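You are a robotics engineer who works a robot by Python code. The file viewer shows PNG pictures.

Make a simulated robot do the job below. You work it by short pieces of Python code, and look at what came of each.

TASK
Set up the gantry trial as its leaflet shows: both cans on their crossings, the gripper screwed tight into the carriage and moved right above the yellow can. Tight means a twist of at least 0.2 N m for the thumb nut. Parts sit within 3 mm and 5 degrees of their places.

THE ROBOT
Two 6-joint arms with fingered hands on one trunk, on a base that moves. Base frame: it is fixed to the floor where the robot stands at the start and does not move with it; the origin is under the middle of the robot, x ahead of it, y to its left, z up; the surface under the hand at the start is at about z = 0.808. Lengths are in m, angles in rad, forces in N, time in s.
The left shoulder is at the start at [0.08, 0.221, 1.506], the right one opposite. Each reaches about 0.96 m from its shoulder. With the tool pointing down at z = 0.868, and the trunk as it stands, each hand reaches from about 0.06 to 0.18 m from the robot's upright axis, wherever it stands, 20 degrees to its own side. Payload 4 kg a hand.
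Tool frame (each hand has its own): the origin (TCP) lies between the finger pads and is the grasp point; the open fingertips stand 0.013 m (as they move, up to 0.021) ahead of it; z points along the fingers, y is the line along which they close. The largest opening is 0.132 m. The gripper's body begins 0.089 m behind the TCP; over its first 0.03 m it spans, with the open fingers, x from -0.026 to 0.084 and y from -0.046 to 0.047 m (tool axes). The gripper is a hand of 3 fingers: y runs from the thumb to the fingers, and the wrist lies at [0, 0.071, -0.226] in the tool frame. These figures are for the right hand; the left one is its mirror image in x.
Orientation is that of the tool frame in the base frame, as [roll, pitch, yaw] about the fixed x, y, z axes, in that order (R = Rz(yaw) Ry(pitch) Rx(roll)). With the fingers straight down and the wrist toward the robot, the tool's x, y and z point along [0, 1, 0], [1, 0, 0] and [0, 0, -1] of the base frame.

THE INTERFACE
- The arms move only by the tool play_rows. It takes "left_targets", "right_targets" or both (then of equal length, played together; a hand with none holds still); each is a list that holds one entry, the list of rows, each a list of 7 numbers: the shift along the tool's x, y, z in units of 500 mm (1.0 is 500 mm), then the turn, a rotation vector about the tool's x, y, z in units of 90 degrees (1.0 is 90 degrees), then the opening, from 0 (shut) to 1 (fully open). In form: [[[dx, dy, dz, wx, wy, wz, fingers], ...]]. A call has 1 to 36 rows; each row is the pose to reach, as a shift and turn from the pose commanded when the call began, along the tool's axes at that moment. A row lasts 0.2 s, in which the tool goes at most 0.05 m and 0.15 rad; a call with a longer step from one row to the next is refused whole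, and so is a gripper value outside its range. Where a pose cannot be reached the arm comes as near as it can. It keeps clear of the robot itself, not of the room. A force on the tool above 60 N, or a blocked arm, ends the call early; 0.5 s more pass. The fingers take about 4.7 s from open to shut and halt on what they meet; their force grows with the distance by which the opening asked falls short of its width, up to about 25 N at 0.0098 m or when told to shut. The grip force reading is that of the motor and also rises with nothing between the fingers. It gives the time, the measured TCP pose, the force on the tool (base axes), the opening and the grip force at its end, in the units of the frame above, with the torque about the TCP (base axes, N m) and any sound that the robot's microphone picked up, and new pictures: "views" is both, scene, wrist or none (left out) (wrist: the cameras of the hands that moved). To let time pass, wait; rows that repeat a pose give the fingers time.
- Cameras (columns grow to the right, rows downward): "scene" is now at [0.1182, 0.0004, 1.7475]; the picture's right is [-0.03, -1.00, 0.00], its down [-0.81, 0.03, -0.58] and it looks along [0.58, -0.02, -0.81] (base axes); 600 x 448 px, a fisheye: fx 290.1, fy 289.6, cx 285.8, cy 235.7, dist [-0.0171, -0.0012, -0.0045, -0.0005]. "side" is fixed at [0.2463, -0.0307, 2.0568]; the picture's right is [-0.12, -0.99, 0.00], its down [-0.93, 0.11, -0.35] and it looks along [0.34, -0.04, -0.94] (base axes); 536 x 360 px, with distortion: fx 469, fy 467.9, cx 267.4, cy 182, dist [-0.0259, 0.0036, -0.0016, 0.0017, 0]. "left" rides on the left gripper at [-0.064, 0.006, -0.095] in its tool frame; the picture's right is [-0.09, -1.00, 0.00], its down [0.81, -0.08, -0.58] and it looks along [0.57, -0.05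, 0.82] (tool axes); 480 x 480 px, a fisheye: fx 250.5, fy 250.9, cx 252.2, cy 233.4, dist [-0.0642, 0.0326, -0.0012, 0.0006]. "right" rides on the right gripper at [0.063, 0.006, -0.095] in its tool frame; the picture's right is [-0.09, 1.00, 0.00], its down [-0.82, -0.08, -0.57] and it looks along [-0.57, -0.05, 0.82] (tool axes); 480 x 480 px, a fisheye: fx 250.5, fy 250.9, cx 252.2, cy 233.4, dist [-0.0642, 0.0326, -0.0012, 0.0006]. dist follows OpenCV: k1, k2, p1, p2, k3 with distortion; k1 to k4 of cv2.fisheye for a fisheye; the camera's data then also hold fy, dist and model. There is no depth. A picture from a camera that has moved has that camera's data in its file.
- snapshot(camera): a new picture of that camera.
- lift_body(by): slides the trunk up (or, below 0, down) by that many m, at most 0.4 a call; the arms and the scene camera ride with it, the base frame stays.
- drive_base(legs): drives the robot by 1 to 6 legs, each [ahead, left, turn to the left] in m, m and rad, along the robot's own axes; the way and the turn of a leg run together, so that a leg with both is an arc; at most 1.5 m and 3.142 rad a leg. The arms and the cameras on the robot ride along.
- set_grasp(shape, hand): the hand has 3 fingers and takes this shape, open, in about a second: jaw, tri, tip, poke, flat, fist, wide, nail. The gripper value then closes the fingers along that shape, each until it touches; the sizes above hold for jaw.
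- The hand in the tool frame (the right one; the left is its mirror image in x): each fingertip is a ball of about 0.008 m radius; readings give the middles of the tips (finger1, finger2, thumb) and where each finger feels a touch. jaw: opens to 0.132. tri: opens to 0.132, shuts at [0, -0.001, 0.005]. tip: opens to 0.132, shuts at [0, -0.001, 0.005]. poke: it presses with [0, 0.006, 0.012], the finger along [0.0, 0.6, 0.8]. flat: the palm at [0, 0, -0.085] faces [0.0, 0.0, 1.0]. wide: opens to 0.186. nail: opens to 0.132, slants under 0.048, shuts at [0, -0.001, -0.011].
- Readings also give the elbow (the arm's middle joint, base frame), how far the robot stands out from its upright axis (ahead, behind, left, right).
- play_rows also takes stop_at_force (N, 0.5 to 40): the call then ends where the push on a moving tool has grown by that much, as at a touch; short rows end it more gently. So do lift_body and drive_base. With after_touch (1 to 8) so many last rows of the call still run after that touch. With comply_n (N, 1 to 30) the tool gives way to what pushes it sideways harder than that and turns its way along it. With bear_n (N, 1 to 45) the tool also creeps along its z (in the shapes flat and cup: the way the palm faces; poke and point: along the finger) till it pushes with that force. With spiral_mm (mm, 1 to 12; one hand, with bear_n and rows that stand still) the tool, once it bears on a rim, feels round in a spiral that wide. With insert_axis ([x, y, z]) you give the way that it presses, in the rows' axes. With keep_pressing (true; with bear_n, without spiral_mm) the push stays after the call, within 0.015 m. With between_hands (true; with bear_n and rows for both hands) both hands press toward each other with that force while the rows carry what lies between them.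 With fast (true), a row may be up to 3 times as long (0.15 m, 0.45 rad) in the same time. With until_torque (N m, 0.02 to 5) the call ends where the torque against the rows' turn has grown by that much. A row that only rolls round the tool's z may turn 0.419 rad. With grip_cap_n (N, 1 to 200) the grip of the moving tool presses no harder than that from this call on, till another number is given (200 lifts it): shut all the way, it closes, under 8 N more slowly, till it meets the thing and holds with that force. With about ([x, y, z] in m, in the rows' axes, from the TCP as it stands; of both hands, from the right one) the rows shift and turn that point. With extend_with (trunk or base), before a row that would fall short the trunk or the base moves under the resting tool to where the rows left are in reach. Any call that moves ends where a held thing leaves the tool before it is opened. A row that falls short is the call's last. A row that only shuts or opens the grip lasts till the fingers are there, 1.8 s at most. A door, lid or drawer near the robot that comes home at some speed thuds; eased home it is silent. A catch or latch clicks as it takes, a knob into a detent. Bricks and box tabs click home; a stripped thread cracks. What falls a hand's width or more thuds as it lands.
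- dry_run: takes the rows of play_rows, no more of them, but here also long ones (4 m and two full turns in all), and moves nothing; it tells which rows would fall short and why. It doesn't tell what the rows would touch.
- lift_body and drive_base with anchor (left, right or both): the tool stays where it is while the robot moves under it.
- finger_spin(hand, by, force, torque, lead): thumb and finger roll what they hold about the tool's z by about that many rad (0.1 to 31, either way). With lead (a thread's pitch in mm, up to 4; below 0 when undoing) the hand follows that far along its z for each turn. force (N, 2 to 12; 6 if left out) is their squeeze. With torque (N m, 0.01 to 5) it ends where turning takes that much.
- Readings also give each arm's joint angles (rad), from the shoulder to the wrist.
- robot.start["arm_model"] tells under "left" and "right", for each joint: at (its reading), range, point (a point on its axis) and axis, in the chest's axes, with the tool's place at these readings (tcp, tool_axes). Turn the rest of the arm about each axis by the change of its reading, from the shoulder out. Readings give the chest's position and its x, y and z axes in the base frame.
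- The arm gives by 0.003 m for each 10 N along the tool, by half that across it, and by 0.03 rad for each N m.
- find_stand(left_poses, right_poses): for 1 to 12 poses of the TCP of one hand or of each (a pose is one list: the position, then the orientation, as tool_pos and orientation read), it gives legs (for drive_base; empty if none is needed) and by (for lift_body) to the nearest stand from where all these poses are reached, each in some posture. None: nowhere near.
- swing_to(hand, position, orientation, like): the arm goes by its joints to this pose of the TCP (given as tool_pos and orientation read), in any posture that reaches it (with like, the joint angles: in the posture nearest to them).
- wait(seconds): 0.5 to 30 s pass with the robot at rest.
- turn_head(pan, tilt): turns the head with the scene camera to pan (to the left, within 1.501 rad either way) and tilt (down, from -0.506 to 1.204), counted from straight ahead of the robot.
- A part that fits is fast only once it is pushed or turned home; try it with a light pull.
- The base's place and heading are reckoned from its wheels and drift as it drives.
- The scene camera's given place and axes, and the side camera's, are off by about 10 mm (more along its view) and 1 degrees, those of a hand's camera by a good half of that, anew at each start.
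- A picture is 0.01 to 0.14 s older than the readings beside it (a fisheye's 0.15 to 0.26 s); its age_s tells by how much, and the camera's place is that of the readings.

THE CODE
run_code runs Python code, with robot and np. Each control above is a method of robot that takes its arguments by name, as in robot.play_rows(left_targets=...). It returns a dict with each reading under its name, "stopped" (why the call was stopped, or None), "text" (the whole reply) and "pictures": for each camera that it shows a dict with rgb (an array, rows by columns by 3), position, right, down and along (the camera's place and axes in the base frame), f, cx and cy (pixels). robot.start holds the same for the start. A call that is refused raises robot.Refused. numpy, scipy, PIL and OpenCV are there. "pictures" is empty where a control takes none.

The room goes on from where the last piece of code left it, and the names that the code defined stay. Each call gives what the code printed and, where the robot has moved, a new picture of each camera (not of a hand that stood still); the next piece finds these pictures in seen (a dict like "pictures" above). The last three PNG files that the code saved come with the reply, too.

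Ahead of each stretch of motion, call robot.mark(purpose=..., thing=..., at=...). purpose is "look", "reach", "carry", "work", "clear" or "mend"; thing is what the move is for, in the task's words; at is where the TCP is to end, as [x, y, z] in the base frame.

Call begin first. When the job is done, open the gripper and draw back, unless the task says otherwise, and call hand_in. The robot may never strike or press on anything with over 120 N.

Request:
begin()

```text
The code runs in /workdir/runs/start0.
time_s: 0.0
left_tool_pos: [0.4756, 0.752, 1.117]
left_orientation: [-3.142, 0.0, 1.571]
left_ft_force: [0.0, 0.2, -0.1]
left_moment: [0.02, 0.03, -0.03]
left_width: 0.1318
left_grip_force: 0.1
left_shape: jaw
left_fingertips: [[-0.0119, 0.0739, 0.0048], [0.0123, 0.0739, 0.006], [0.0006, -0.0756, 0.0039]]
left_joint angles: [0.853, 1.213, 0.0, 0.281, -0.545, -1.939, -0.937]
left_elbow: [0.3194, 0.4935, 1.4106]
right_tool_pos: [0.6659, -0.1446, 0.9847]
right_orientation: [-3.141, 0.002, 1.571]
right_ft_force: [0.3, -0.2, -0.2]
right_moment: [0.01, -0.03, -0.02]
right_width: 0.132
right_grip_force: 0.2
right_shape: jaw
right_fingertips: [[0.012, 0.075, 0.0055], [-0.0121, 0.0738, 0.0048], [0.0007, -0.0749, 0.004]]
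right_joint angles: [-0.112, 0.993, 0.0, 0.333, 0.08, -2.018, 0.12]
right_elbow: [0.412, -0.1857, 1.3312]
trunk travel left (down, up): [-0.759, 0.081]
robot x, y, heading: [0.0008, 0.0002, 0.001]
stands out: [0.796, 0.29, 0.807, 0.297]
chest position: [0.0057, 0.0033, 1.506]
chest axes: [[1.0, 0.0, -0.0036], [0.0, 1.0, -0.0018], [0.0036, 0.0018, 1.0]]
head pan, tilt: [-0.033, 0.944]
at 0 s; pictures: scene, right, left, side
```

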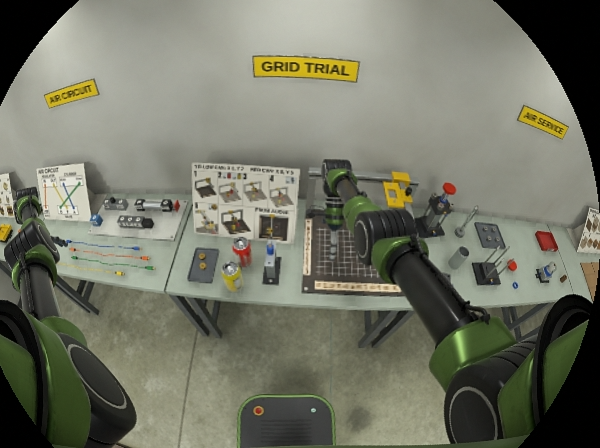

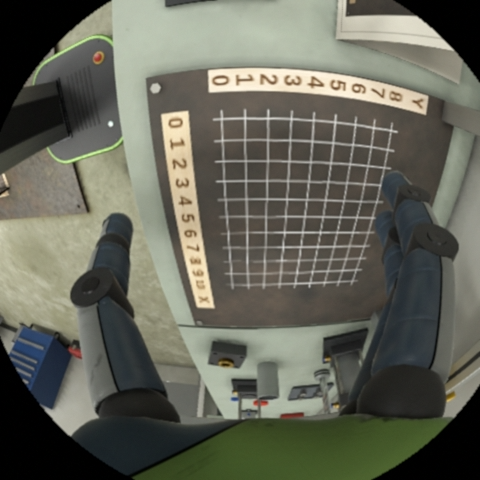

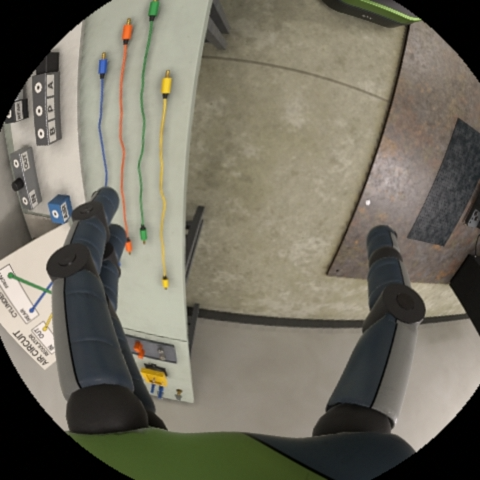

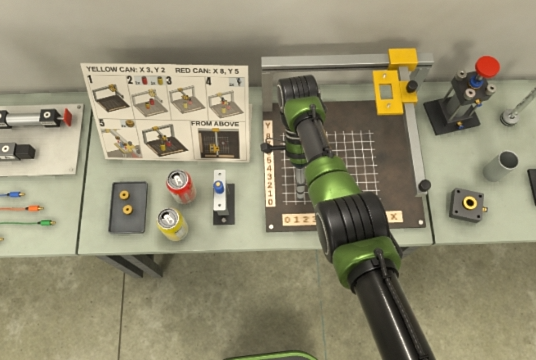

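```python
from PIL import Image
import cv2
print(robot.start.keys())
P=robot.start['pictures']
for k,v in P.items():
    print(k,{a:b for a,b in v.items() if a!='rgb'})
def crop(img,box,s,name):
    im=Image.fromarray(img).crop(box)
    im=im.resize((int(im.width*s),int(im.height*s)),Image.BICUBIC); im.save(name)
crop(P['side']['rgb'],(70,50,260,170),6,'a.png')
crop(P['side']['rgb'],(90,150,270,260),6,'b.png')
crop(P['side']['rgb'],(250,35,450,245),5,'c.png')
print(robot.start['arm_model'])
```

```text
dict_keys(['stopped', 'text', 'time_s', 'left_tool_pos', 'left_orientation', 'left_ft_force', 'left_moment', 'left_width', 'left_grip_force', 'left_shape', 'left_fingertips', 'left_joint angles', 'left_elbow', 'right_tool_pos', 'right_orientation', 'right_ft_force', 'right_moment', 'right_width', 'right_grip_force', 'right_shape', 'right_fingertips', 'right_joint angles', 'right_elbow', 'trunk travel left (down, up)', 'robot x, y, heading', 'stands out', 'chest position', 'chest axes', 'head pan, tilt', 'pictures', 'arm_model'])
scene {'position': array([1.1820e-01, 4.0000e-04, 1.7475e+00]), 'right': array([-0.0336, -0.9994,  0.0019]), 'down': array([-0.8113,  0.0262, -0.5841]), 'along': array([ 0.5837, -0.0212, -0.8117]), 'f': 290.1, 'cx': 285.8, 'cy': 235.7, 'fy': 289.6, 'dist': array([-0.0171, -0.0012, -0.0045, -0.0005]), 'model': 'fisheye', 'age_s': 0.227}
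right {'position': array([ 0.6733, -0.0828,  1.0818]), 'right': array([ 9.958e-01, -9.170e-02, -5.000e-04]), 'down': array([-0.0748, -0.8148,  0.5748]), 'along': array([-0.0532, -0.5724, -0.8182]), 'f': 250.5, 'cx': 252.2, 'cy': 233.4, 'fy': 250.9, 'dist': array([-0.0642,  0.0326, -0.0012,  0.0006]), 'model': 'fisheye', 'age_s': 0.238}
left {'position': array([0.4844, 0.6877, 1.2119]), 'right': array([-9.958e-01, -9.190e-02, -4.000e-04]), 'down': array([-0.0754,  0.8147,  0.575 ]), 'along': array([-0.0525,  0.5725, -0.8182]), 'f': 250.5, 'cx': 252.2, 'cy': 233.4, 'fy': 250.9, 'dist': array([-0.0642,  0.0326, -0.0012,  0.0006]), 'model': 'fisheye', 'age_s': 0.239}
side {'position': array([ 0.2463, -0.0307,  2.0568]), 'right': array([-0.1176, -0.9931,  0.    ]), 'down': array([-0.9317,  0.1103, -0.346 ]), 'along': array([ 0.3436, -0.0407, -0.9382]), 'f': 469.0, 'cx': 267.4, 'cy': 182.0, 'fy': 467.9, 'dist': array([-0.0259,  0.0036, -0.0016,  0.0017,  0.    ]), 'model': 'radial', 'age_s': 0.095}
{'left': {'at': [0.85364, 1.21353, 0.0, 0.2817, -0.54437, -1.93906, -0.93637], 'range': [[-1.8675, 1.8675], [-1.15192, 2.16421], [0.0, 0.0], [0.03491, 2.56563], [-2.86234, 2.86234], [-2.00713, 2.00713], [-3.00197, 3.00197]], 'point': [[0.0742, 0.2179, 0.1044], [0.0746, 0.2181, 0.0008], [0.144, 0.2976, -0.0381], [0.3145, 0.4931, -0.0934], [0.3845, 0.5733, -0.1391], [0.537, 0.7481, -0.1558], [0.4924, 0.7483, -0.2098]], 'axis': [[-0.0036, -0.0018, 1.0], [0.7537, -0.6572, 0.0015], [0.0, 0.0, 0.0], [0.7537, -0.6572, 0.0015], [-0.6556, -0.7517, 0.0718], [0.6209, -0.5908, -0.5152], [0.6368, -0.003, 0.771]], 'slides': [False, False, False, False, False, False, False], 'tcp': [0.4681, 0.749, -0.3819], 'tool_axes': [[0.0001, 1.0, 0.0038], [1.0, -0.0002, 0.0078], [0.0078, 0.0038, -1.0]]}, 'right':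 {'at': [-0.11153, 0.99274, 0.0, 0.33301, 0.07994, -2.0176, 0.11973], 'range': [[-1.8675, 1.8675], [-1.15192, 2.16421], [0.0, 0.0], [0.03491, 2.56563], [-2.86234, 2.86234], [-2.00713, 2.00713], [-3.00197, 3.00197]], 'point': [[0.0742, -0.2237, 0.1036], [0.0746, -0.2235, 0.0], [0.1684, -0.2129, -0.0611], [0.4079, -0.186, -0.1718], [0.5045, -0.1751, -0.2348], [0.7289, -0.1499, -0.2904], [0.6842, -0.1497, -0.3443]], 'axis': [[0.0036, 0.0018, -1.0], [0.1113, -0.9938, -0.0014], [0.0, 0.0, 0.0], [0.1113, -0.9938, -0.0014], [0.965, 0.1084, -0.2389], [0.092, -0.9926, -0.0788], [-0.6385, 0.002, -0.7696]], 'slides': [False, False, False, False, False, False, False], 'tcp': [0.6595, -0.1493, -0.5164], 'tool_axes': [[-0.0001, 1.0, 0.0026], [1.0, 0.0001, 0.0055], [0.0055, 0.0026, -1.0]]}}
at 0 s; pictures: a.png, b.png, c.png
```

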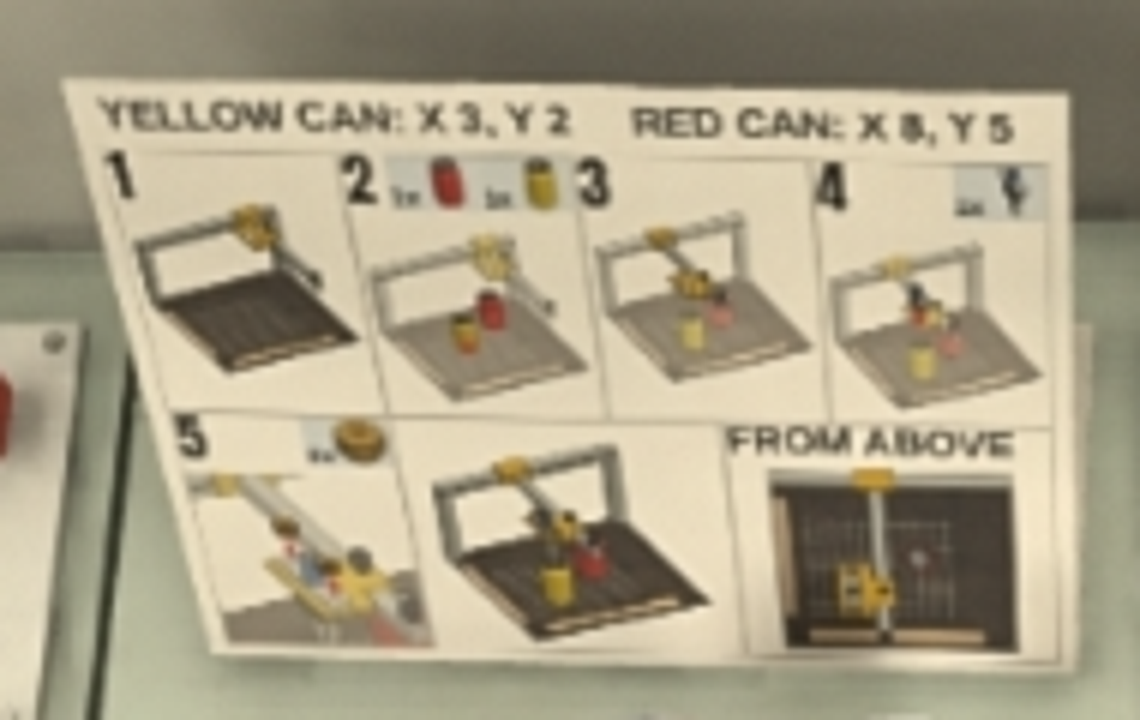

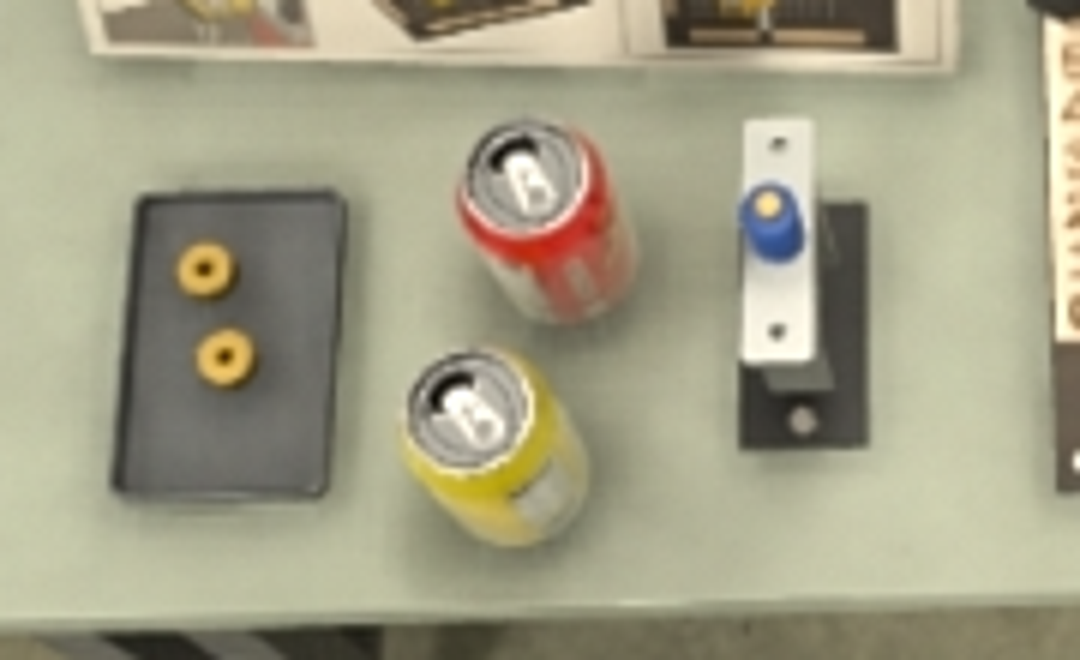

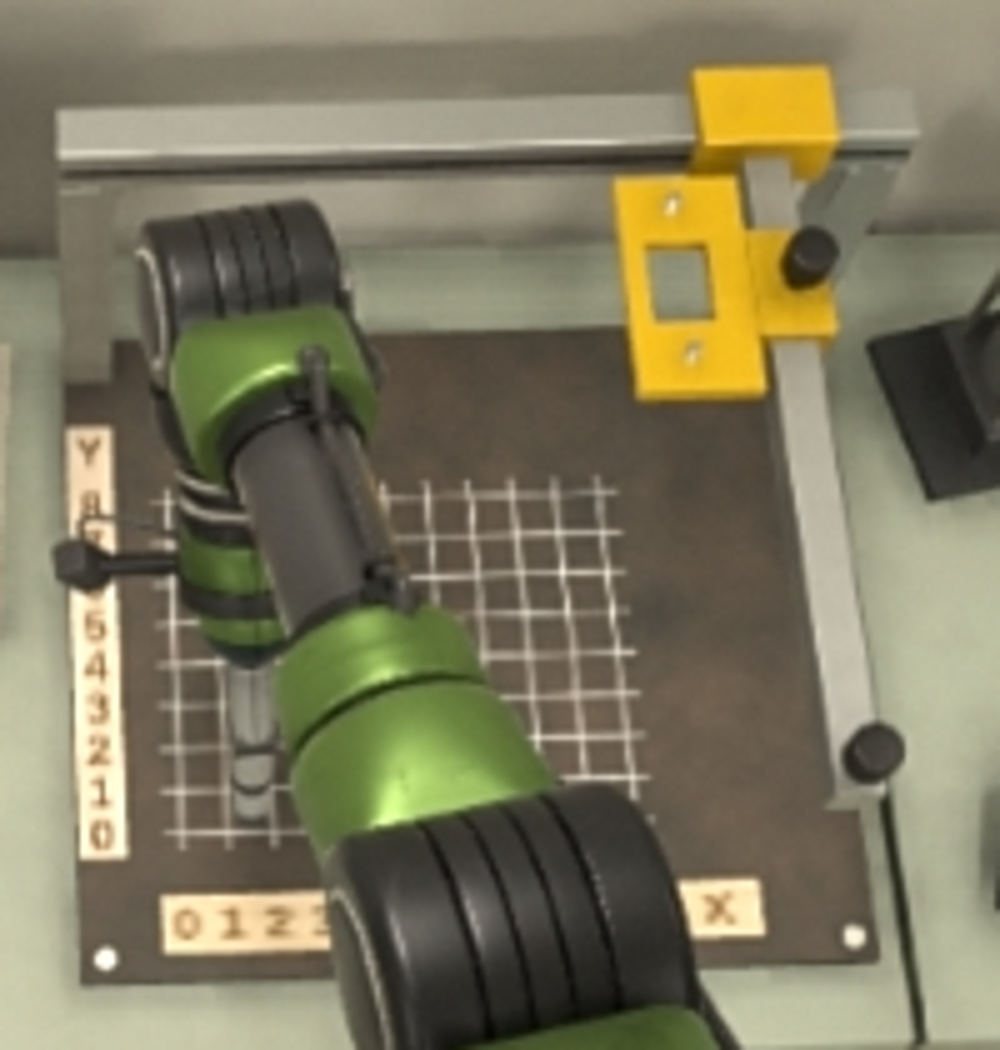

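```python
def snap(cam,n=1):
    ims=[]
    for i in range(n):
        r=robot.snapshot(camera=cam); p=r['pictures'][cam]; ims.append(p['rgb'].astype(float))
    p=dict(p); p['rgb']=np.clip(np.mean(ims,0)+.5,0,255).astype(np.uint8); return p
S0={c:snap(c,6) for c in ['scene','side','right']}
crop(S0['scene']['rgb'],(180,150,320,300),7,'a.png')
crop(S0['scene']['rgb'],(290,150,450,310),6,'b.png')
crop(S0['right']['rgb'],(0,0,480,480),2.2,'c.png')
```

```text
at 0 s; pictures: a.png, b.png, c.png
```

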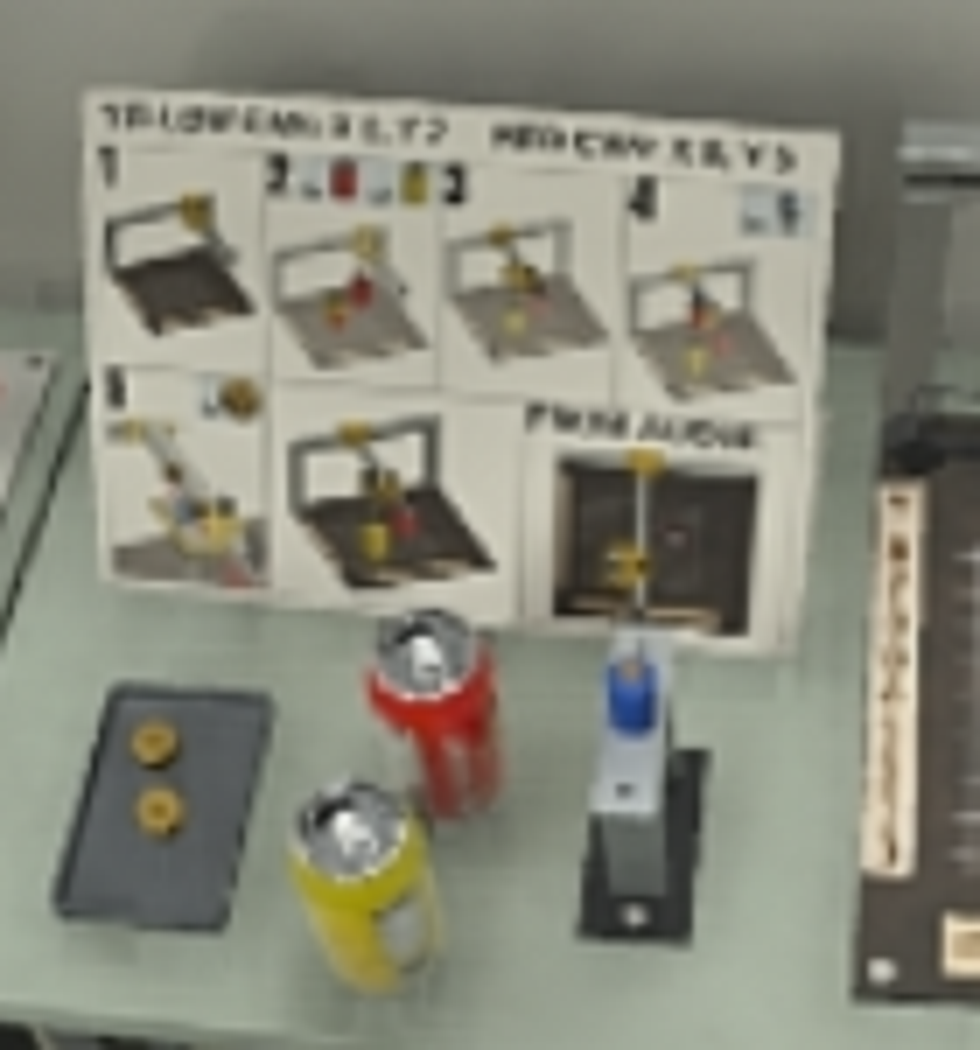

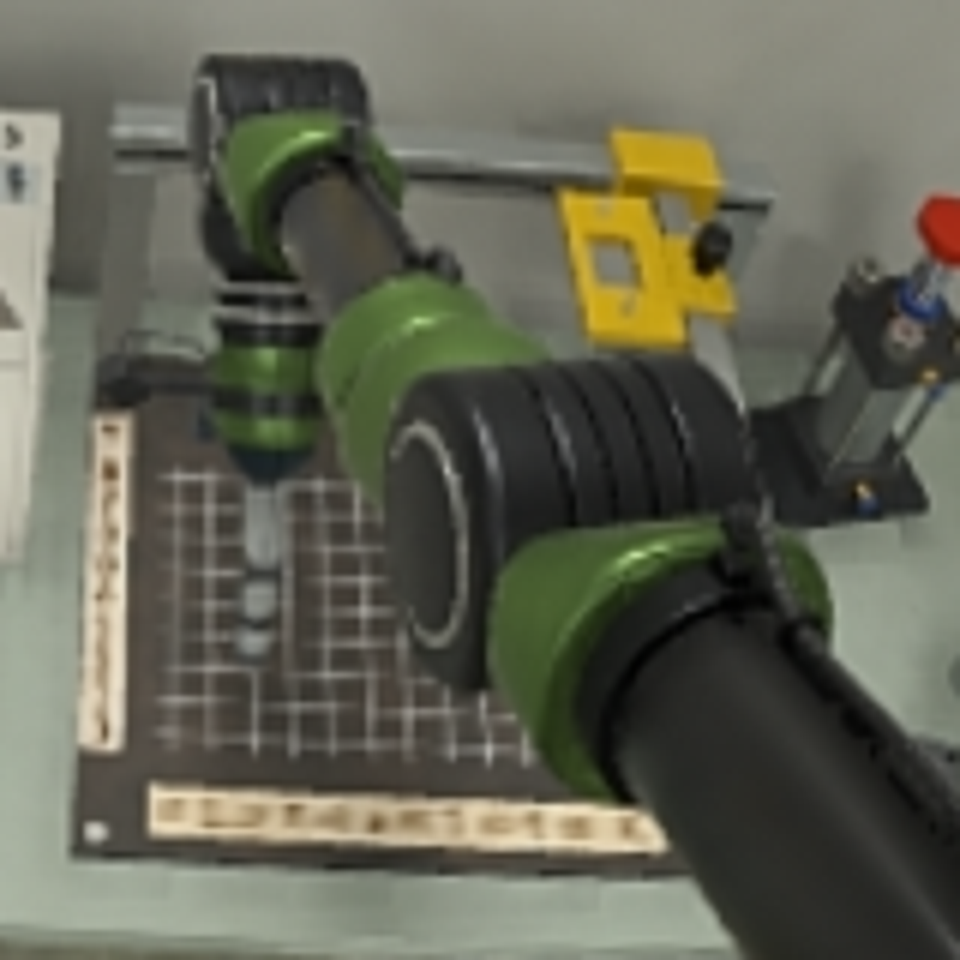

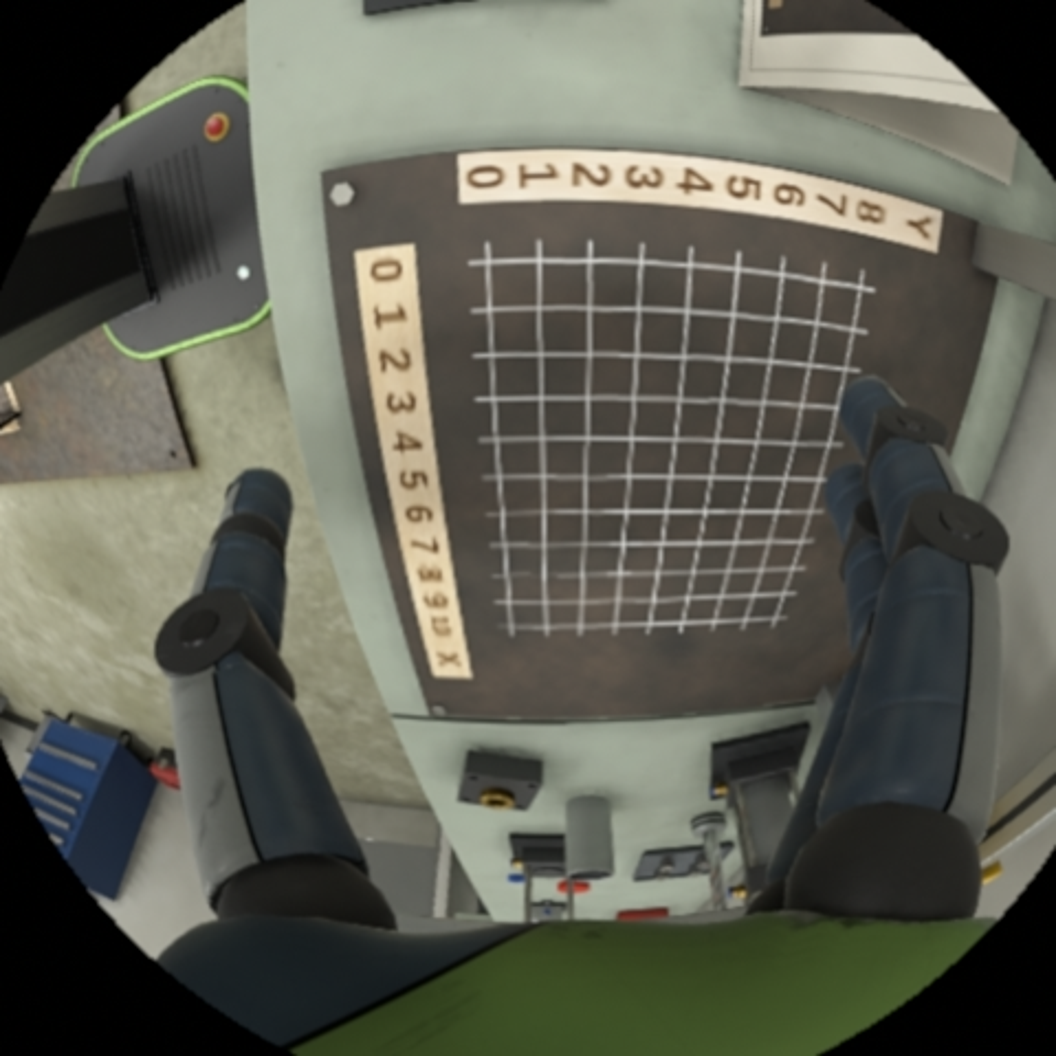

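```python
from scipy.spatial.transform import Rotation as Ro
from scipy.optimize import least_squares
def K(p): return np.array([[p['f'],0,p['cx']],[0,p.get('fy',p['f']),p['cy']],[0,0,1.]])
def Rc(p):
    M=np.array([p['right'],p['down'],p['along']]).T
    u,s,v=np.linalg.svd(M); return u@v
def ray(p,uv):
    uv=np.array(uv,float).reshape(-1,1,2)
    if p['model']=='fisheye':
        q=(uv.reshape(-1,2)-[p['cx'],p['cy']])/[p['f'],p['fy']]
        td=np.linalg.norm(q,axis=1); t=td.copy(); k=p['dist']
        for i in range(30): t=t-(t*(1+k[0]*t**2+k[1]*t**4+k[2]*t**6+k[3]*t**8)-td)/(1+3*k[0]*t**2+5*k[1]*t**4+7*k[2]*t**6+9*k[3]*t**8)
        d=np.c_[q/np.maximum(td,1e-9)[:,None]*np.sin(t)[:,None],np.cos(t)]
    else:
        n=cv2.undistortPoints(uv,K(p),np.array(p['dist'])).reshape(-1,2); d=np.c_[n,np.ones(len(n))]
    d=d@Rc(p).T
    return d/np.linalg.norm(d,axis=1)[:,None]
def proj(p,X):
    X=np.array(X,float).reshape(-1,3); c=(X-p['position'])@Rc(p)
    if p['model']=='fisheye':
        r=np.hypot(c[:,0],c[:,1]); t=np.arctan2(r,c[:,2]); k=p['dist']
        td=t*(1+k[0]*t**2+k[1]*t**4+k[2]*t**6+k[3]*t**8)
        return c[:,:2]/np.maximum(r,1e-12)[:,None]*td[:,None]*[p['f'],p['fy']]+[p['cx'],p['cy']]
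    return cv2.projectPoints(c,np.zeros(3),np.zeros(3),K(p),np.array(p['dist']))[0].reshape(-1,2)
def onz(p,uv,z):
    d=ray(p,uv); t=(z-p['position'][2])/d[:,2]; return p['position']+d*t[:,None]
def tri(obs):
    A=np.zeros((3,3));b=np.zeros(3)
    for p,uv in obs:
        d=ray(p,uv)[0]; M=np.eye(3)-np.outer(d,d); A+=M; b+=M@p['position']
    X=np.linalg.solve(A,b); return X,[np.round(proj(p,X)[0]-uv,1) for p,uv in obs]
def uc(box,s,pts): return (np.array(pts,float)+.5)/s-.5+np.array(box[:2])
np.set_printoptions(precision=4,suppress=True,linewidth=150)
sd,sc,rt=S0['side'],S0['scene'],S0['right']
A=lambda q:uc((90,150),6,q); B=lambda q:uc((180,150),7,q)
for n,a,b in [('red top',(526,176),(427,651)),('yel top',(471,411),(354,829)),('nut1',(205,268),(154,741)),('nut2',(225,356),(159,808)),('grip top',(768,204),(630,668)),('hole near',(777,331),(625,790)),('stand bolt',(803,420),(634,914))]:
    print(n,tri([(sd,A(a)),(sc,B(b))]))
A=lambda q:uc((250,35),5,q); B=lambda q:uc((290,150),6,q); C=lambda q:uc((0,0),2.2,q)
for n,a,b in [('bolt',(105,959),(96,831)),('plate fl',(614,178),(558,190)),('plate nl',(638,396),(590,338)),('plate nr',(766,392),(686,342)),('knob',(814,251),(715,240)),('xc fl',(694,69),(611,129)),('xc fr',(830,67),(708,135)),('g00',(181,833),(173,737))]:
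    print(n,tri([(sd,A(a)),(sc,B(b))]))
print(tri([(sd,A((181,833))),(rt,C((489,262)))]),tri([(sd,A((599,491))),(rt,C((777,617)))]))
print(onz(rt,C([(489,262),(861,288),(511,625),(777,617)]),0.808))
print(onz(sd,A([(181,833),(599,491)]),0.808))
def crop(img,box,s,name,m=Image.LANCZOS):
    im=Image.fromarray(img).crop(box)
    im=im.resize((int(im.width*s),int(im.height*s)),m); im.save(name)
crop(sd['rgb'],(160,60,255,125),12,'a.png')
crop(sd['rgb'],(95,112,195,165),12,'b.png')
crop(sd['rgb'],(185,112,255,165),14,'c.png')
```

```text
red top (array([0.7103, 0.1492, 0.8897]), [array([ 2.6, -0.2]), array([-1.9, -0.1])])
yel top (array([0.605 , 0.1793, 0.8896]), [array([ 2.4, -0.3]), array([-1.7, -0. ])])
nut1 (array([0.7241, 0.3229, 0.7837]), [array([ 2.1, -0.4]), array([-1.4,  0.1])])
nut2 (array([0.6777, 0.3134, 0.7867]), [array([ 2.1, -0.4]), array([-1.4,  0.1])])
grip top (array([0.6677, 0.0413, 0.9332]), [array([2.4, 0. ]), array([-1.8, -0.2])])
hole near (array([0.625 , 0.0456, 0.8892]), [array([2.2, 0. ]), array([-1.7, -0.2])])
stand bolt (array([0.6196, 0.0462, 0.7652]), [array([1.8, 0. ]), array([-1.4, -0.1])])
bolt (array([ 0.5838, -0.0856,  0.7622]), [array([2. , 0.3]), array([-1.5, -0.3])])
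plate fl (array([ 0.9083, -0.3965,  1.0017]), [array([3.6, 1. ]), array([-2.3, -0.7])])
plate nl (array([ 0.7785, -0.3828,  1.0027]), [array([3.7, 1.1]), array([-2.5, -0.9])])
plate nr (array([ 0.7709, -0.4449,  1.0076]), [array([3.3, 1.1]), array([-2.2, -0.8])])
knob (array([ 0.8342, -0.4772,  1.0327]), [array([3.4, 1.1]), array([-2.2, -0.8])])
xc fl (array([ 0.97  , -0.4526,  1.0026]), [array([3.6, 1. ]), array([-2.3, -0.7])])
xc fr (array([ 0.9552, -0.5197,  1.0137]), [array([3.4, 1. ]), array([-2.1, -0.7])])
g00 (array([ 0.6576, -0.1409,  0.7473]), [array([2.4, 0.4]), array([-1.8, -0.4])])
(array([ 0.6381, -0.1241,  0.8137]), [array([-1.6,  0.4]), array([1., 4.])]) (array([ 0.8285, -0.4076,  0.7892]), [array([0.1, 0.7]), array([1.2, 0.2])])
[[ 0.6368 -0.1203  0.808 ]
 [ 0.8381 -0.1376  0.808 ]
 [ 0.6146 -0.3688  0.808 ]
 [ 0.8161 -0.3859  0.808 ]]
[[ 0.6406 -0.1292  0.808 ]
 [ 0.8223 -0.4022  0.808 ]]
at 0 s; pictures: a.png, b.png, c.png
```

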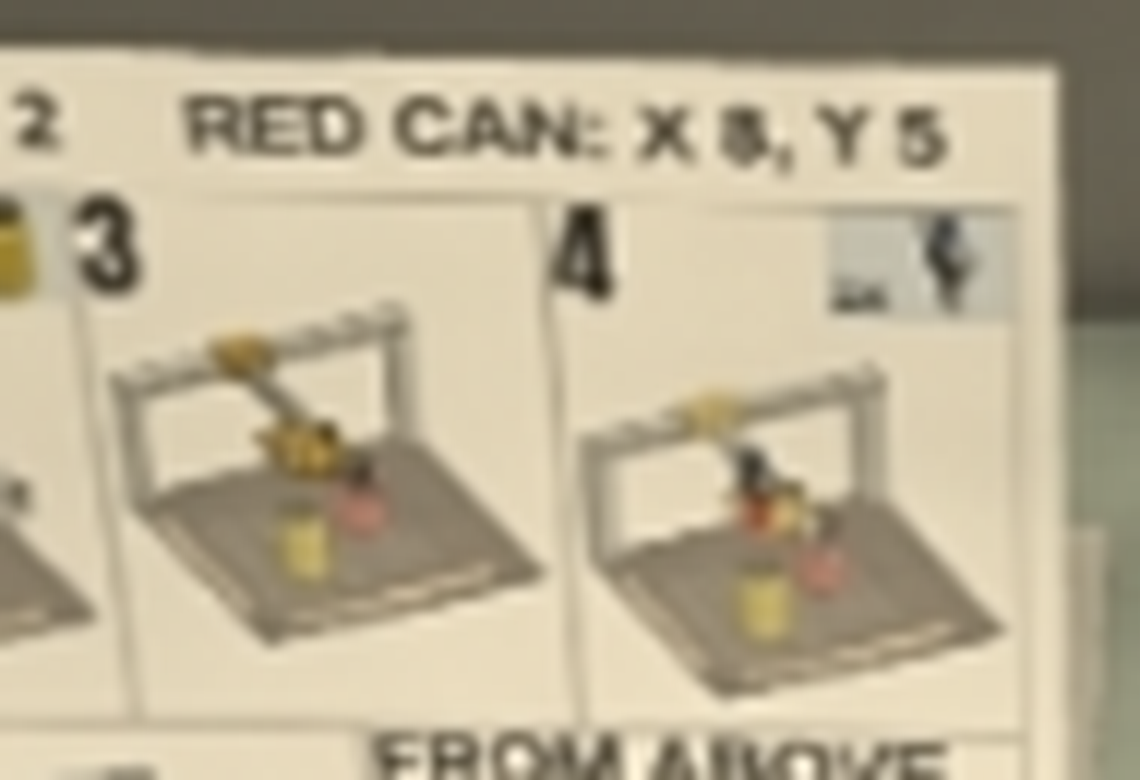

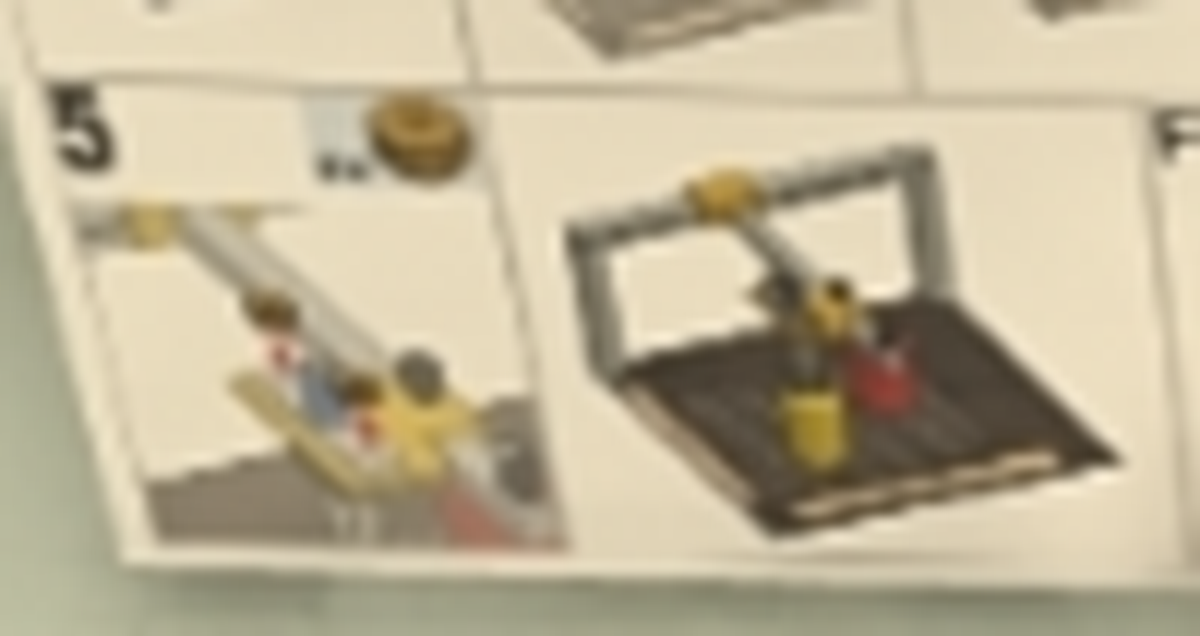

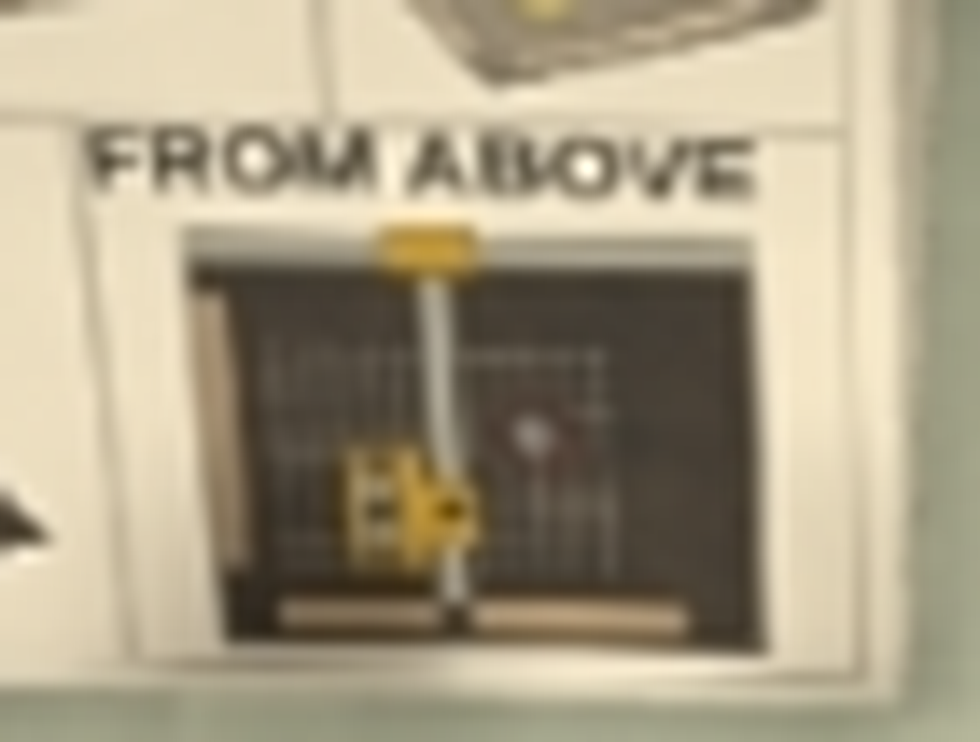

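```python
from scipy.ndimage import map_coordinates
def gpt(G,X,Y,h=0):
    # G=[x0,y0,z0,theta]; grid units
    X=np.asarray(X,float);Y=np.asarray(Y,float)
    eY=np.array([np.cos(G[3]),np.sin(G[3]),0]); eX=np.array([np.sin(G[3]),-np.cos(G[3]),0])
    return np.array(G[:3])+0.025*(X[...,None]*eX+Y[...,None]*eY)+[0,0,h]
def adj(p,d):
    q=dict(p); R=Rc(p); R2=R@Ro.from_rotvec(d[3:6]).as_matrix()
    q['position']=p['position']+R@d[:3]; q['right'],q['down'],q['along']=R2.T; return q
SEG=[((i,j+f),(0,1)) for i in range(11) for j in range(8) for f in (0.35,0.65)]+[((i+f,j),(1,0)) for i in range(10) for j in range(9) for f in (0.35,0.65)]
SP=np.array([s[0] for s in SEG]); SD=np.array([s[1] for s in SEG])
def ridge(p,G,frac=0.35,thr=25):
    rgb=p['rgb'].astype(float); g=rgb.min(2)
    c=proj(p,gpt(G,*SP.T)); t=proj(p,gpt(G,*(SP+0.1*SD).T))-c; o=proj(p,gpt(G,*(SP+SD[:,::-1]).T))-c
    out=[]
    for k in range(len(c)):
        n=np.array([-t[k,1],t[k,0]]); n/=np.linalg.norm(n); sp=abs(o[k]@n)
        if sp<4.5: continue
        w=min(max(sp*frac,2.5),12); s=np.arange(-w,w+.01,0.25)
        if not(w<c[k,0]<g.shape[1]-w and w<c[k,1]<g.shape[0]-w): continue
        pr=np.mean([map_coordinates(g,((c[k]+a*t[k])[None]+s[:,None]*n)[:,::-1].T,order=1) for a in (-1.2,-.6,0,.6,1.2)],0)
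        m=pr.argmax(); 
        if m<3 or m>len(s)-4: continue
        l,r=pr[:m].min(),pr[m:].min(); b=max(l,r)
        if pr[m]-b<thr or abs(l-r)>25 or b>130: continue
        ww=np.clip(pr-(b+0.3*(pr[m]-b)),0,None); e=(ww*s).sum()/ww.sum()
        out.append([*SP[k],*(c[k]+e*n),*n])
    return np.array(out)
def gres(p,G,o): return ((proj(p,gpt(G,o[:,0],o[:,1]))-o[:,2:4])*o[:,4:6]).sum(1)
def fitcam(p,G,sig=(0.02,0.03),it=3,d=None):
    d=np.zeros(6) if d is None else d
    for i in range(it):
        o=ridge(adj(p,d),G)
        f=lambda d:np.r_[gres(adj(p,d),G,o)/0.2,d[:3]/sig[0],d[3:]/sig[1]]
        d=least_squares(f,d,loss='cauchy',x_scale=0.01).x
    r=gres(adj(p,d),G,o); o=o[abs(r)<0.7]
    return d,o,np.std(r[abs(r)<0.7])
G=np.array([0.6368,-0.1203,0.808,-0.087])
d,o_rt,e=fitcam(rt,G); print(d,len(o_rt),e)
def initcam(p,pts,uv):
    return least_squares(lambda d:np.r_[(proj(adj(p,d),pts)-uv).ravel(),d[:3]/0.01,d[3:]/0.02],np.zeros(6)).x
d0=initcam(sd,gpt(G,[0,10],[0,8]),A([(181,833),(599,491)])); dsd,o_sd,e=fitcam(sd,G,sig=(0.01,0.02),d=d0); print(dsd,len(o_sd),e)
d0=initcam(sc,gpt(G,[0,0],[0,8]),B([(173,737),(180,478)])); dsc,o_sc,e=fitcam(sc,G,sig=(0.01,0.02),d=d0); print(dsc,len(o_sc),e)
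sd2,sc2=adj(sd,dsd),adj(sc,dsc)
for n,a,b in [('bolt',(105,959),(96,831)),('plate fl',(614,178),(558,190)),('plate nl',(638,396),(590,338)),('plate nr',(766,392),(686,342)),('knob',(814,251),(715,240)),('xc fl',(694,69),(611,129)),('xc fr',(830,67),(708,135)),('g00',(181,833),(173,737))]:
    print(n,tri([(sd2,A(a)),(sc2,B(b))]))
A1=lambda q:uc((90,150),6,q); B1=lambda q:uc((180,150),7,q)
for n,a,b in [('red top',(526,176),(427,651)),('yel top',(471,411),(354,829)),('nut1',(205,268),(154,741)),('nut2',(225,356),(159,808)),('grip top',(768,204),(630,668)),('hole near',(777,331),(625,790)),('stand bolt',(803,420),(634,914))]:
    print(n,tri([(sd2,A1(a)),(sc2,B1(b))]))
```

```text
[-0.0004 -0.0036  0.0019 -0.0101  0.0026  0.0023] 353 0.18999914628273587
[-0.0086  0.0008  0.0227 -0.0035  0.0003 -0.0001] 139 0.15773030673974794
[-0.0239 -0.0087  0.0028  0.0003  0.0013 -0.0136] 126 0.2850128252985307
bolt (array([ 0.5704, -0.0683,  0.8123]), [array([-0.4, -0.1]), array([0.3, 0.1])])
plate fl (array([ 0.8681, -0.3543,  1.055 ]), [array([0.2, 0. ]), array([-0.1, -0. ])])
plate nl (array([ 0.7498, -0.3438,  1.0522]), [array([0.5, 0.1]), array([-0.3, -0.1])])
plate nr (array([ 0.7418, -0.4011,  1.059 ]), [array([0.2, 0.1]), array([-0.1, -0.1])])
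knob (array([ 0.7991, -0.4294,  1.0851]), [array([0.2, 0.1]), array([-0.1, -0. ])])
xc fl (array([ 0.9232, -0.4048,  1.059 ]), [array([0.2, 0.1]), array([-0.1, -0. ])])
xc fr (array([ 0.9083, -0.4662,  1.0715]), [array([0.1, 0. ]), array([-0., -0.])])
g00 (array([ 0.6391, -0.1201,  0.802 ]), [array([-0., -0.]), array([0., 0.])])
red top (array([0.6881, 0.1552, 0.934 ]), [array([-0.8,  0.1]), array([0.6, 0. ])])
yel top (array([0.5891, 0.1835, 0.932 ]), [array([-1. ,  0.1]), array([0.7, 0. ])])
nut1 (array([0.7003, 0.3193, 0.8323]), [array([-1. ,  0.2]), array([ 0.7, -0. ])])
nut2 (array([0.6566, 0.3102, 0.8348]), [array([-1. ,  0.2]), array([ 0.7, -0. ])])
grip top (array([0.6487, 0.0531, 0.9754]), [array([-1.1, -0. ]), array([0.8, 0.1])])
hole near (array([0.6088, 0.0568, 0.9324]), [array([-1., -0.]), array([0.7, 0.1])])
stand bolt (array([0.6034, 0.0569, 0.8151]), [array([-0.9, -0. ]), array([0.6, 0.1])])
at 0 s; pictures: none, as the robot has not moved
```

```python
AM=robot.start['arm_model']
last=dict(robot.start)
def fk(hand,q,chest=None,axes=None,pts=False):
    m=AM[hand]; R=np.eye(3); t=np.zeros(3); PP=[]
    for i in range(7):
        a=np.array(m['axis'][i]); p=np.array(m['point'][i]); PP.append(R@p+t)
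        if np.linalg.norm(a)<.5: continue
        Ri=Ro.from_rotvec(a/np.linalg.norm(a)*(q[i]-m['at'][i])).as_matrix()
        t=R@(p-Ri@p)+t; R=R@Ri
    c=np.array(last['chest position'] if chest is None else chest); Ca=np.array(last['chest axes'] if axes is None else axes).T
    pos=c+Ca@(R@np.array(m['tcp'])+t); Rt=Ca@R@np.array(m['tool_axes']).T
    if pts: return pos,Rt,c+np.array(PP)@Ca.T
    return pos,Rt
print(fk('right',last['right_joint angles'],pts=True))
def Rdown(yaw,tilt=0):
    # yaw in degrees = direction of tool y (thumb->fingers) in the base plane; tilt about tool x
    a=np.radians(yaw); y=np.array([np.cos(a),np.sin(a),0]); z=np.array([0,0,-1.]); R=np.array([np.cross(y,z),y,z]).T
    return R@Ro.from_rotvec([np.radians(tilt),0,0]).as_matrix()
IDX=[0,1,3,4,5,6]
def ik(hand,pos,R,q0,chest=None,axes=None):
    rg=np.array(AM[hand]['range'])[IDX]
    def full(x): q=np.zeros(7); q[IDX]=x; return q
    def f(x):
        p,Rt=fk(hand,full(x),chest,axes); return np.r_[p-pos,0.3*Ro.from_matrix(Rt@R.T).as_rotvec()]
    s=least_squares(f,np.clip(np.array(q0)[IDX],rg[:,0]+1e-3,rg[:,1]-1e-3),bounds=(rg[:,0],rg[:,1]),max_nfev=60)
    return full(s.x),np.linalg.norm(s.fun)
def iks(hand,pos,R,chest=None,axes=None):
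    out=[]
    for q0 in ([0,1,0,1,0,-1,0],[0,1,0,1,0,-1,2.5],[0,1,0,1,0,-1,-2.5],[0,1,0,1,2.5,1,0],[0,1,0,1,-2.5,1,0]):
        q,e=ik(hand,np.array(pos),R,q0,chest,axes)
        if e<1e-3 and not any(np.abs(q-o).max()<.05 for o in out): out.append(q)
    return out
np.set_printoptions(precision=2)
for nm,pos in [('red',(0.688,0.155,0.9)),('redT',(0.744,-0.33,0.9)),('knob',(0.80,-0.43,1.08)),('nut',(0.70,0.32,0.82))]:
  for yaw in (0,45,90,135,180,-135,-90,-45):
    print(nm,yaw,[q[IDX] for q in iks('right',pos,Rdown(yaw))])
np.set_printoptions(precision=4)
```

```text
(array([ 0.6633, -0.1467,  0.9877]), array([[-0.0004,  1.    ,  0.0017],
       [ 1.    ,  0.0004,  0.0007],
       [ 0.0007,  0.0017, -1.    ]]), array([[ 0.0803, -0.2202,  1.6097],
       [ 0.0803, -0.2202,  1.5061],
       [ 0.1739, -0.2097,  1.4447],
       [ 0.413 , -0.1828,  1.3332],
       [ 0.5094, -0.172 ,  1.2698],
       [ 0.7336, -0.1468,  1.2134],
       [ 0.6887, -0.1467,  1.1597]]))
red 0 []
red 45 []
red 90 []
red 135 []
red 180 []
red -135 []
red -90 []
red -45 []
redT 0 []
redT 45 []
redT 90 []
redT 135 []
redT 180 [array([ 0.18,  0.77,  0.51,  0.21, -0.59,  2.83])]
redT -135 []
redT -90 []
redT -45 []
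knob 0 []
knob 45 []
knob 90 []
knob 135 [array([ 0.23,  1.09,  0.42, -0.43, -0.93, -2.43]), array([0.23, 1.09, 0.42, 2.71, 0.93, 0.71])]
knob 180 [array([ 0.31,  1.02,  0.55,  0.25, -0.91,  2.74])]
knob -135 []
knob -90 []
knob -45 []
nut 0 []
nut 45 []
nut 90 []
nut 135 []
nut 180 []
nut -135 []
nut -90 []
nut -45 []
at 0 s; pictures: none, as the robot has not moved
```

```python
def Rd(yaw,tilt=0):
    # tilt>0: tool z leans away from the camera side (camera goes lower)
    return Rdown(yaw)@Ro.from_rotvec([0,-np.radians(tilt),0]).as_matrix()
print(Rd(90,25))
print('feet',onz(sc2,[(217,336),(374,346)],0)); print('base front',onz(sc2,[(285,395),(240,410),(333,410)],0.25),onz(sd2,[(272,350)],0.25))
print('edge',onz(sd2,[(80,255),(430,246)],0.80))
print('leaflet',onz(sd2,[(105,159),(249,162)],0.80),tri([(sd2,(80.5,63)),(sc2,B1((85,90)))]),tri([(sd2,(248,65.5)),(sc2,B1((840,133)))]))
print('other leaflet',onz(sc2,[(43,221),(90,219)],0.80))
KP=[('yp',(0.589,0.183,0.90),Rd(85,0)),('rp',(0.688,0.155,0.90),Rd(75,25)),('yt',(0.68,-0.2,0.9),Rd(85,0)),('rt',(0.744,-0.33,0.9),Rd(70,25)),('kn',(0.81,-0.44,1.07),Rd(85)),('ek',(0.57,-0.44,1.07),Rd(85)),('gp',(0.649,0.053,0.95),Rd(85)),('gu',(0.649,0.053,1.2),Rd(85)),('cu',(0.72,-0.23,1.2),Rd(85)),('cd',(0.68,-0.2,1.05),Rd(85)),('n',(0.70,0.32,0.81),Rd(85))]
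for bx,by,h,dz in [(0.1,0.2,0.35,-0.08),(0.12,0.25,0.35,-0.05),(0.14,0.28,0.35,0),(0.1,0.32,0.4,0),(0.15,0.3,0.2,0)]:
    Rz=Ro.from_euler('z',h).as_matrix(); ch=np.array([bx,by,1.506+dz]); print(bx,by,h,dz)
    for n,p,R in KP:
        q,e=ik('right',np.array(p),R,[0,.8,0,1,-.7,-1.3,-1.8],ch,Rz.T); print('  ',n,np.round(q[IDX],2),round(e,3))
```

```text
[[-0.9063  0.      0.4226]
 [ 0.      1.     -0.    ]
 [-0.4226  0.     -0.9063]]
feet [[ 0.6203  0.4235  0.    ]
 [ 0.5246 -0.5578  0.    ]]
base front [[ 0.2339  0.0091  0.25  ]
 [ 0.152   0.2326  0.25  ]
 [ 0.1409 -0.2259  0.25  ]] [[ 0.2586 -0.0404  0.25  ]]
edge [[ 0.5539  0.4451  0.8   ]
 [ 0.4688 -0.487   0.8   ]]
leaflet [[ 0.8262  0.3779  0.8   ]
 [ 0.7684 -0.0315  0.8   ]] (array([0.9607, 0.3506, 1.0738]), [array([-0.6,  0.1]), array([ 0.4, -0. ])]) (array([ 0.9034, -0.0516,  1.0761]), [array([-0.7, -0.1]), array([0.5, 0.1])])
other leaflet [[0.9361 1.3764 0.8   ]
 [0.9308 0.9838 0.8   ]]
0.1 0.2 0.35 -0.08
   yp [-0.2   0.04  1.76 -0.64 -2.01 -1.21] 0.06
   rp [-0.21  0.15  1.66 -0.83 -1.99 -0.87] 0.0
   yt [ 0.67  0.23  1.61 -0.68 -1.63 -1.92] 0.0
   rt [ 0.87  0.32  1.43 -0.65 -1.26 -1.54] 0.0
   kn [ 0.95  1.05  0.7  -0.61 -1.4  -2.08] 0.0
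   ek [ 1.21  0.5   1.73 -0.48 -1.68 -2.54] 0.0
   gp [ 0.12  0.11  1.86 -0.76 -2.01 -1.61] 0.031
   gu [ 0.08  0.34  2.19 -1.16 -2.01 -2.19] 0.15
   cu [ 0.7   0.69  1.78 -0.81 -2.01 -2.39] 0.034
   cd [ 0.67  0.37  1.87 -0.74 -1.94 -2.19] 0.0
   n [-0.33  0.72  0.56 -0.49 -1.78 -0.78] 0.0
0.12 0.25 0.35 -0.05
   yp [-0.13 -0.05  1.82 -0.65 -2.01 -1.24] 0.033
   rp [-0.13  0.03  1.72 -0.82 -1.89 -0.88] 0.0
   yt [ 0.79  0.22  1.54 -0.65 -1.5  -1.96] 0.0
   rt [ 0.98  0.35  1.3  -0.63 -1.12 -1.56] 0.0
   kn [ 1.02  1.17  0.36 -0.62 -1.18 -2.02] 0.0
   ek [ 1.3   0.53  1.59 -0.43 -1.55 -2.56] 0.0
   gp [ 0.2   0.06  1.89 -0.76 -2.01 -1.65] 0.0
   gu [ 0.21  0.22  2.28 -1.04 -2.01 -2.18] 0.126
   cu [ 0.81  0.67  1.77 -0.73 -2.01 -2.41] 0.006
   cd [ 0.79  0.33  1.84 -0.68 -1.82 -2.21] 0.0
   n [-0.29  0.53  0.81 -0.52 -1.81 -0.85] 0.0
0.14 0.28 0.35 0
   yp [-0.12 -0.1   1.77 -0.64 -2.   -1.19] 0.0
   rp [-0.08 -0.06  1.66 -0.8  -1.76 -0.81] 0.0
   yt [ 0.87  0.21  1.41 -0.65 -1.34 -1.94] 0.0
   rt [ 1.05  0.37  1.11 -0.65 -0.95 -1.52] 0.0
   kn [ 1.07  1.18  0.21 -0.66 -1.01 -1.96] 0.012
   ek [ 1.37  0.52  1.45 -0.41 -1.39 -2.55] 0.0
   gp [ 0.28 -0.03  1.84 -0.73 -1.86 -1.61] 0.0
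   gu [ 0.31  0.1   2.31 -0.92 -2.01 -2.11] 0.094
   cu [ 0.88  0.58  1.77 -0.67 -1.92 -2.39] 0.0
   cd [ 0.87  0.27  1.77 -0.63 -1.68 -2.19] 0.0
   n [-0.26  0.47  0.74 -0.52 -1.69 -0.81] 0.0
0.1 0.32 0.4 0
   yp [ 0.09 -0.07  1.74 -0.68 -1.9  -1.32] 0.0
   rp [ 0.12 -0.02  1.63 -0.81 -1.65 -0.91] 0.0
   yt [ 0.97  0.36  1.19 -0.65 -1.26 -1.94] 0.0
   rt [ 1.13  0.58  0.77 -0.71 -0.83 -1.44] 0.0
   kn [ 1.15  1.19  0.21 -0.66 -0.93 -1.95] 0.055
   ek [ 1.41  0.68  1.17 -0.42 -1.28 -2.5 ] 0.0
   gp [ 0.45  0.05  1.75 -0.72 -1.77 -1.7 ] 0.0
   gu [ 0.47  0.23  2.19 -0.9  -2.01 -2.19] 0.072
   cu [ 0.97  0.69  1.55 -0.63 -1.82 -2.35] 0.0
   cd [ 0.97  0.4   1.58 -0.61 -1.6  -2.19] 0.0
   n [-0.1   0.48  0.73 -0.57 -1.64 -0.9 ] 0.0
0.15 0.3 0.2 0
   yp [-0.25 -0.05  1.72 -0.65 -1.98 -1.21] 0.0
   rp [-0.21 -0.01  1.61 -0.8  -1.74 -0.82] 0.0
   yt [ 0.7   0.26  1.34 -0.65 -1.34 -1.91] 0.0
   rt [ 0.87  0.42  1.03 -0.68 -0.94 -1.48] 0.0
   kn [ 0.91  1.18  0.21 -0.66 -1.   -1.93] 0.023
   ek [ 1.19  0.54  1.4  -0.42 -1.38 -2.51] 0.0
   gp [ 0.13  0.02  1.78 -0.72 -1.85 -1.61] 0.0
   gu [ 0.16  0.16  2.24 -0.92 -2.01 -2.11] 0.091
   cu [ 0.71  0.61  1.7  -0.67 -1.9  -2.35] 0.0
   cd [ 0.7   0.31  1.71 -0.64 -1.67 -2.16] 0.0
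   n [-0.39  0.55  0.6  -0.53 -1.63 -0.8 ] 0.0
at 0 s; pictures: none, as the robot has not moved
```

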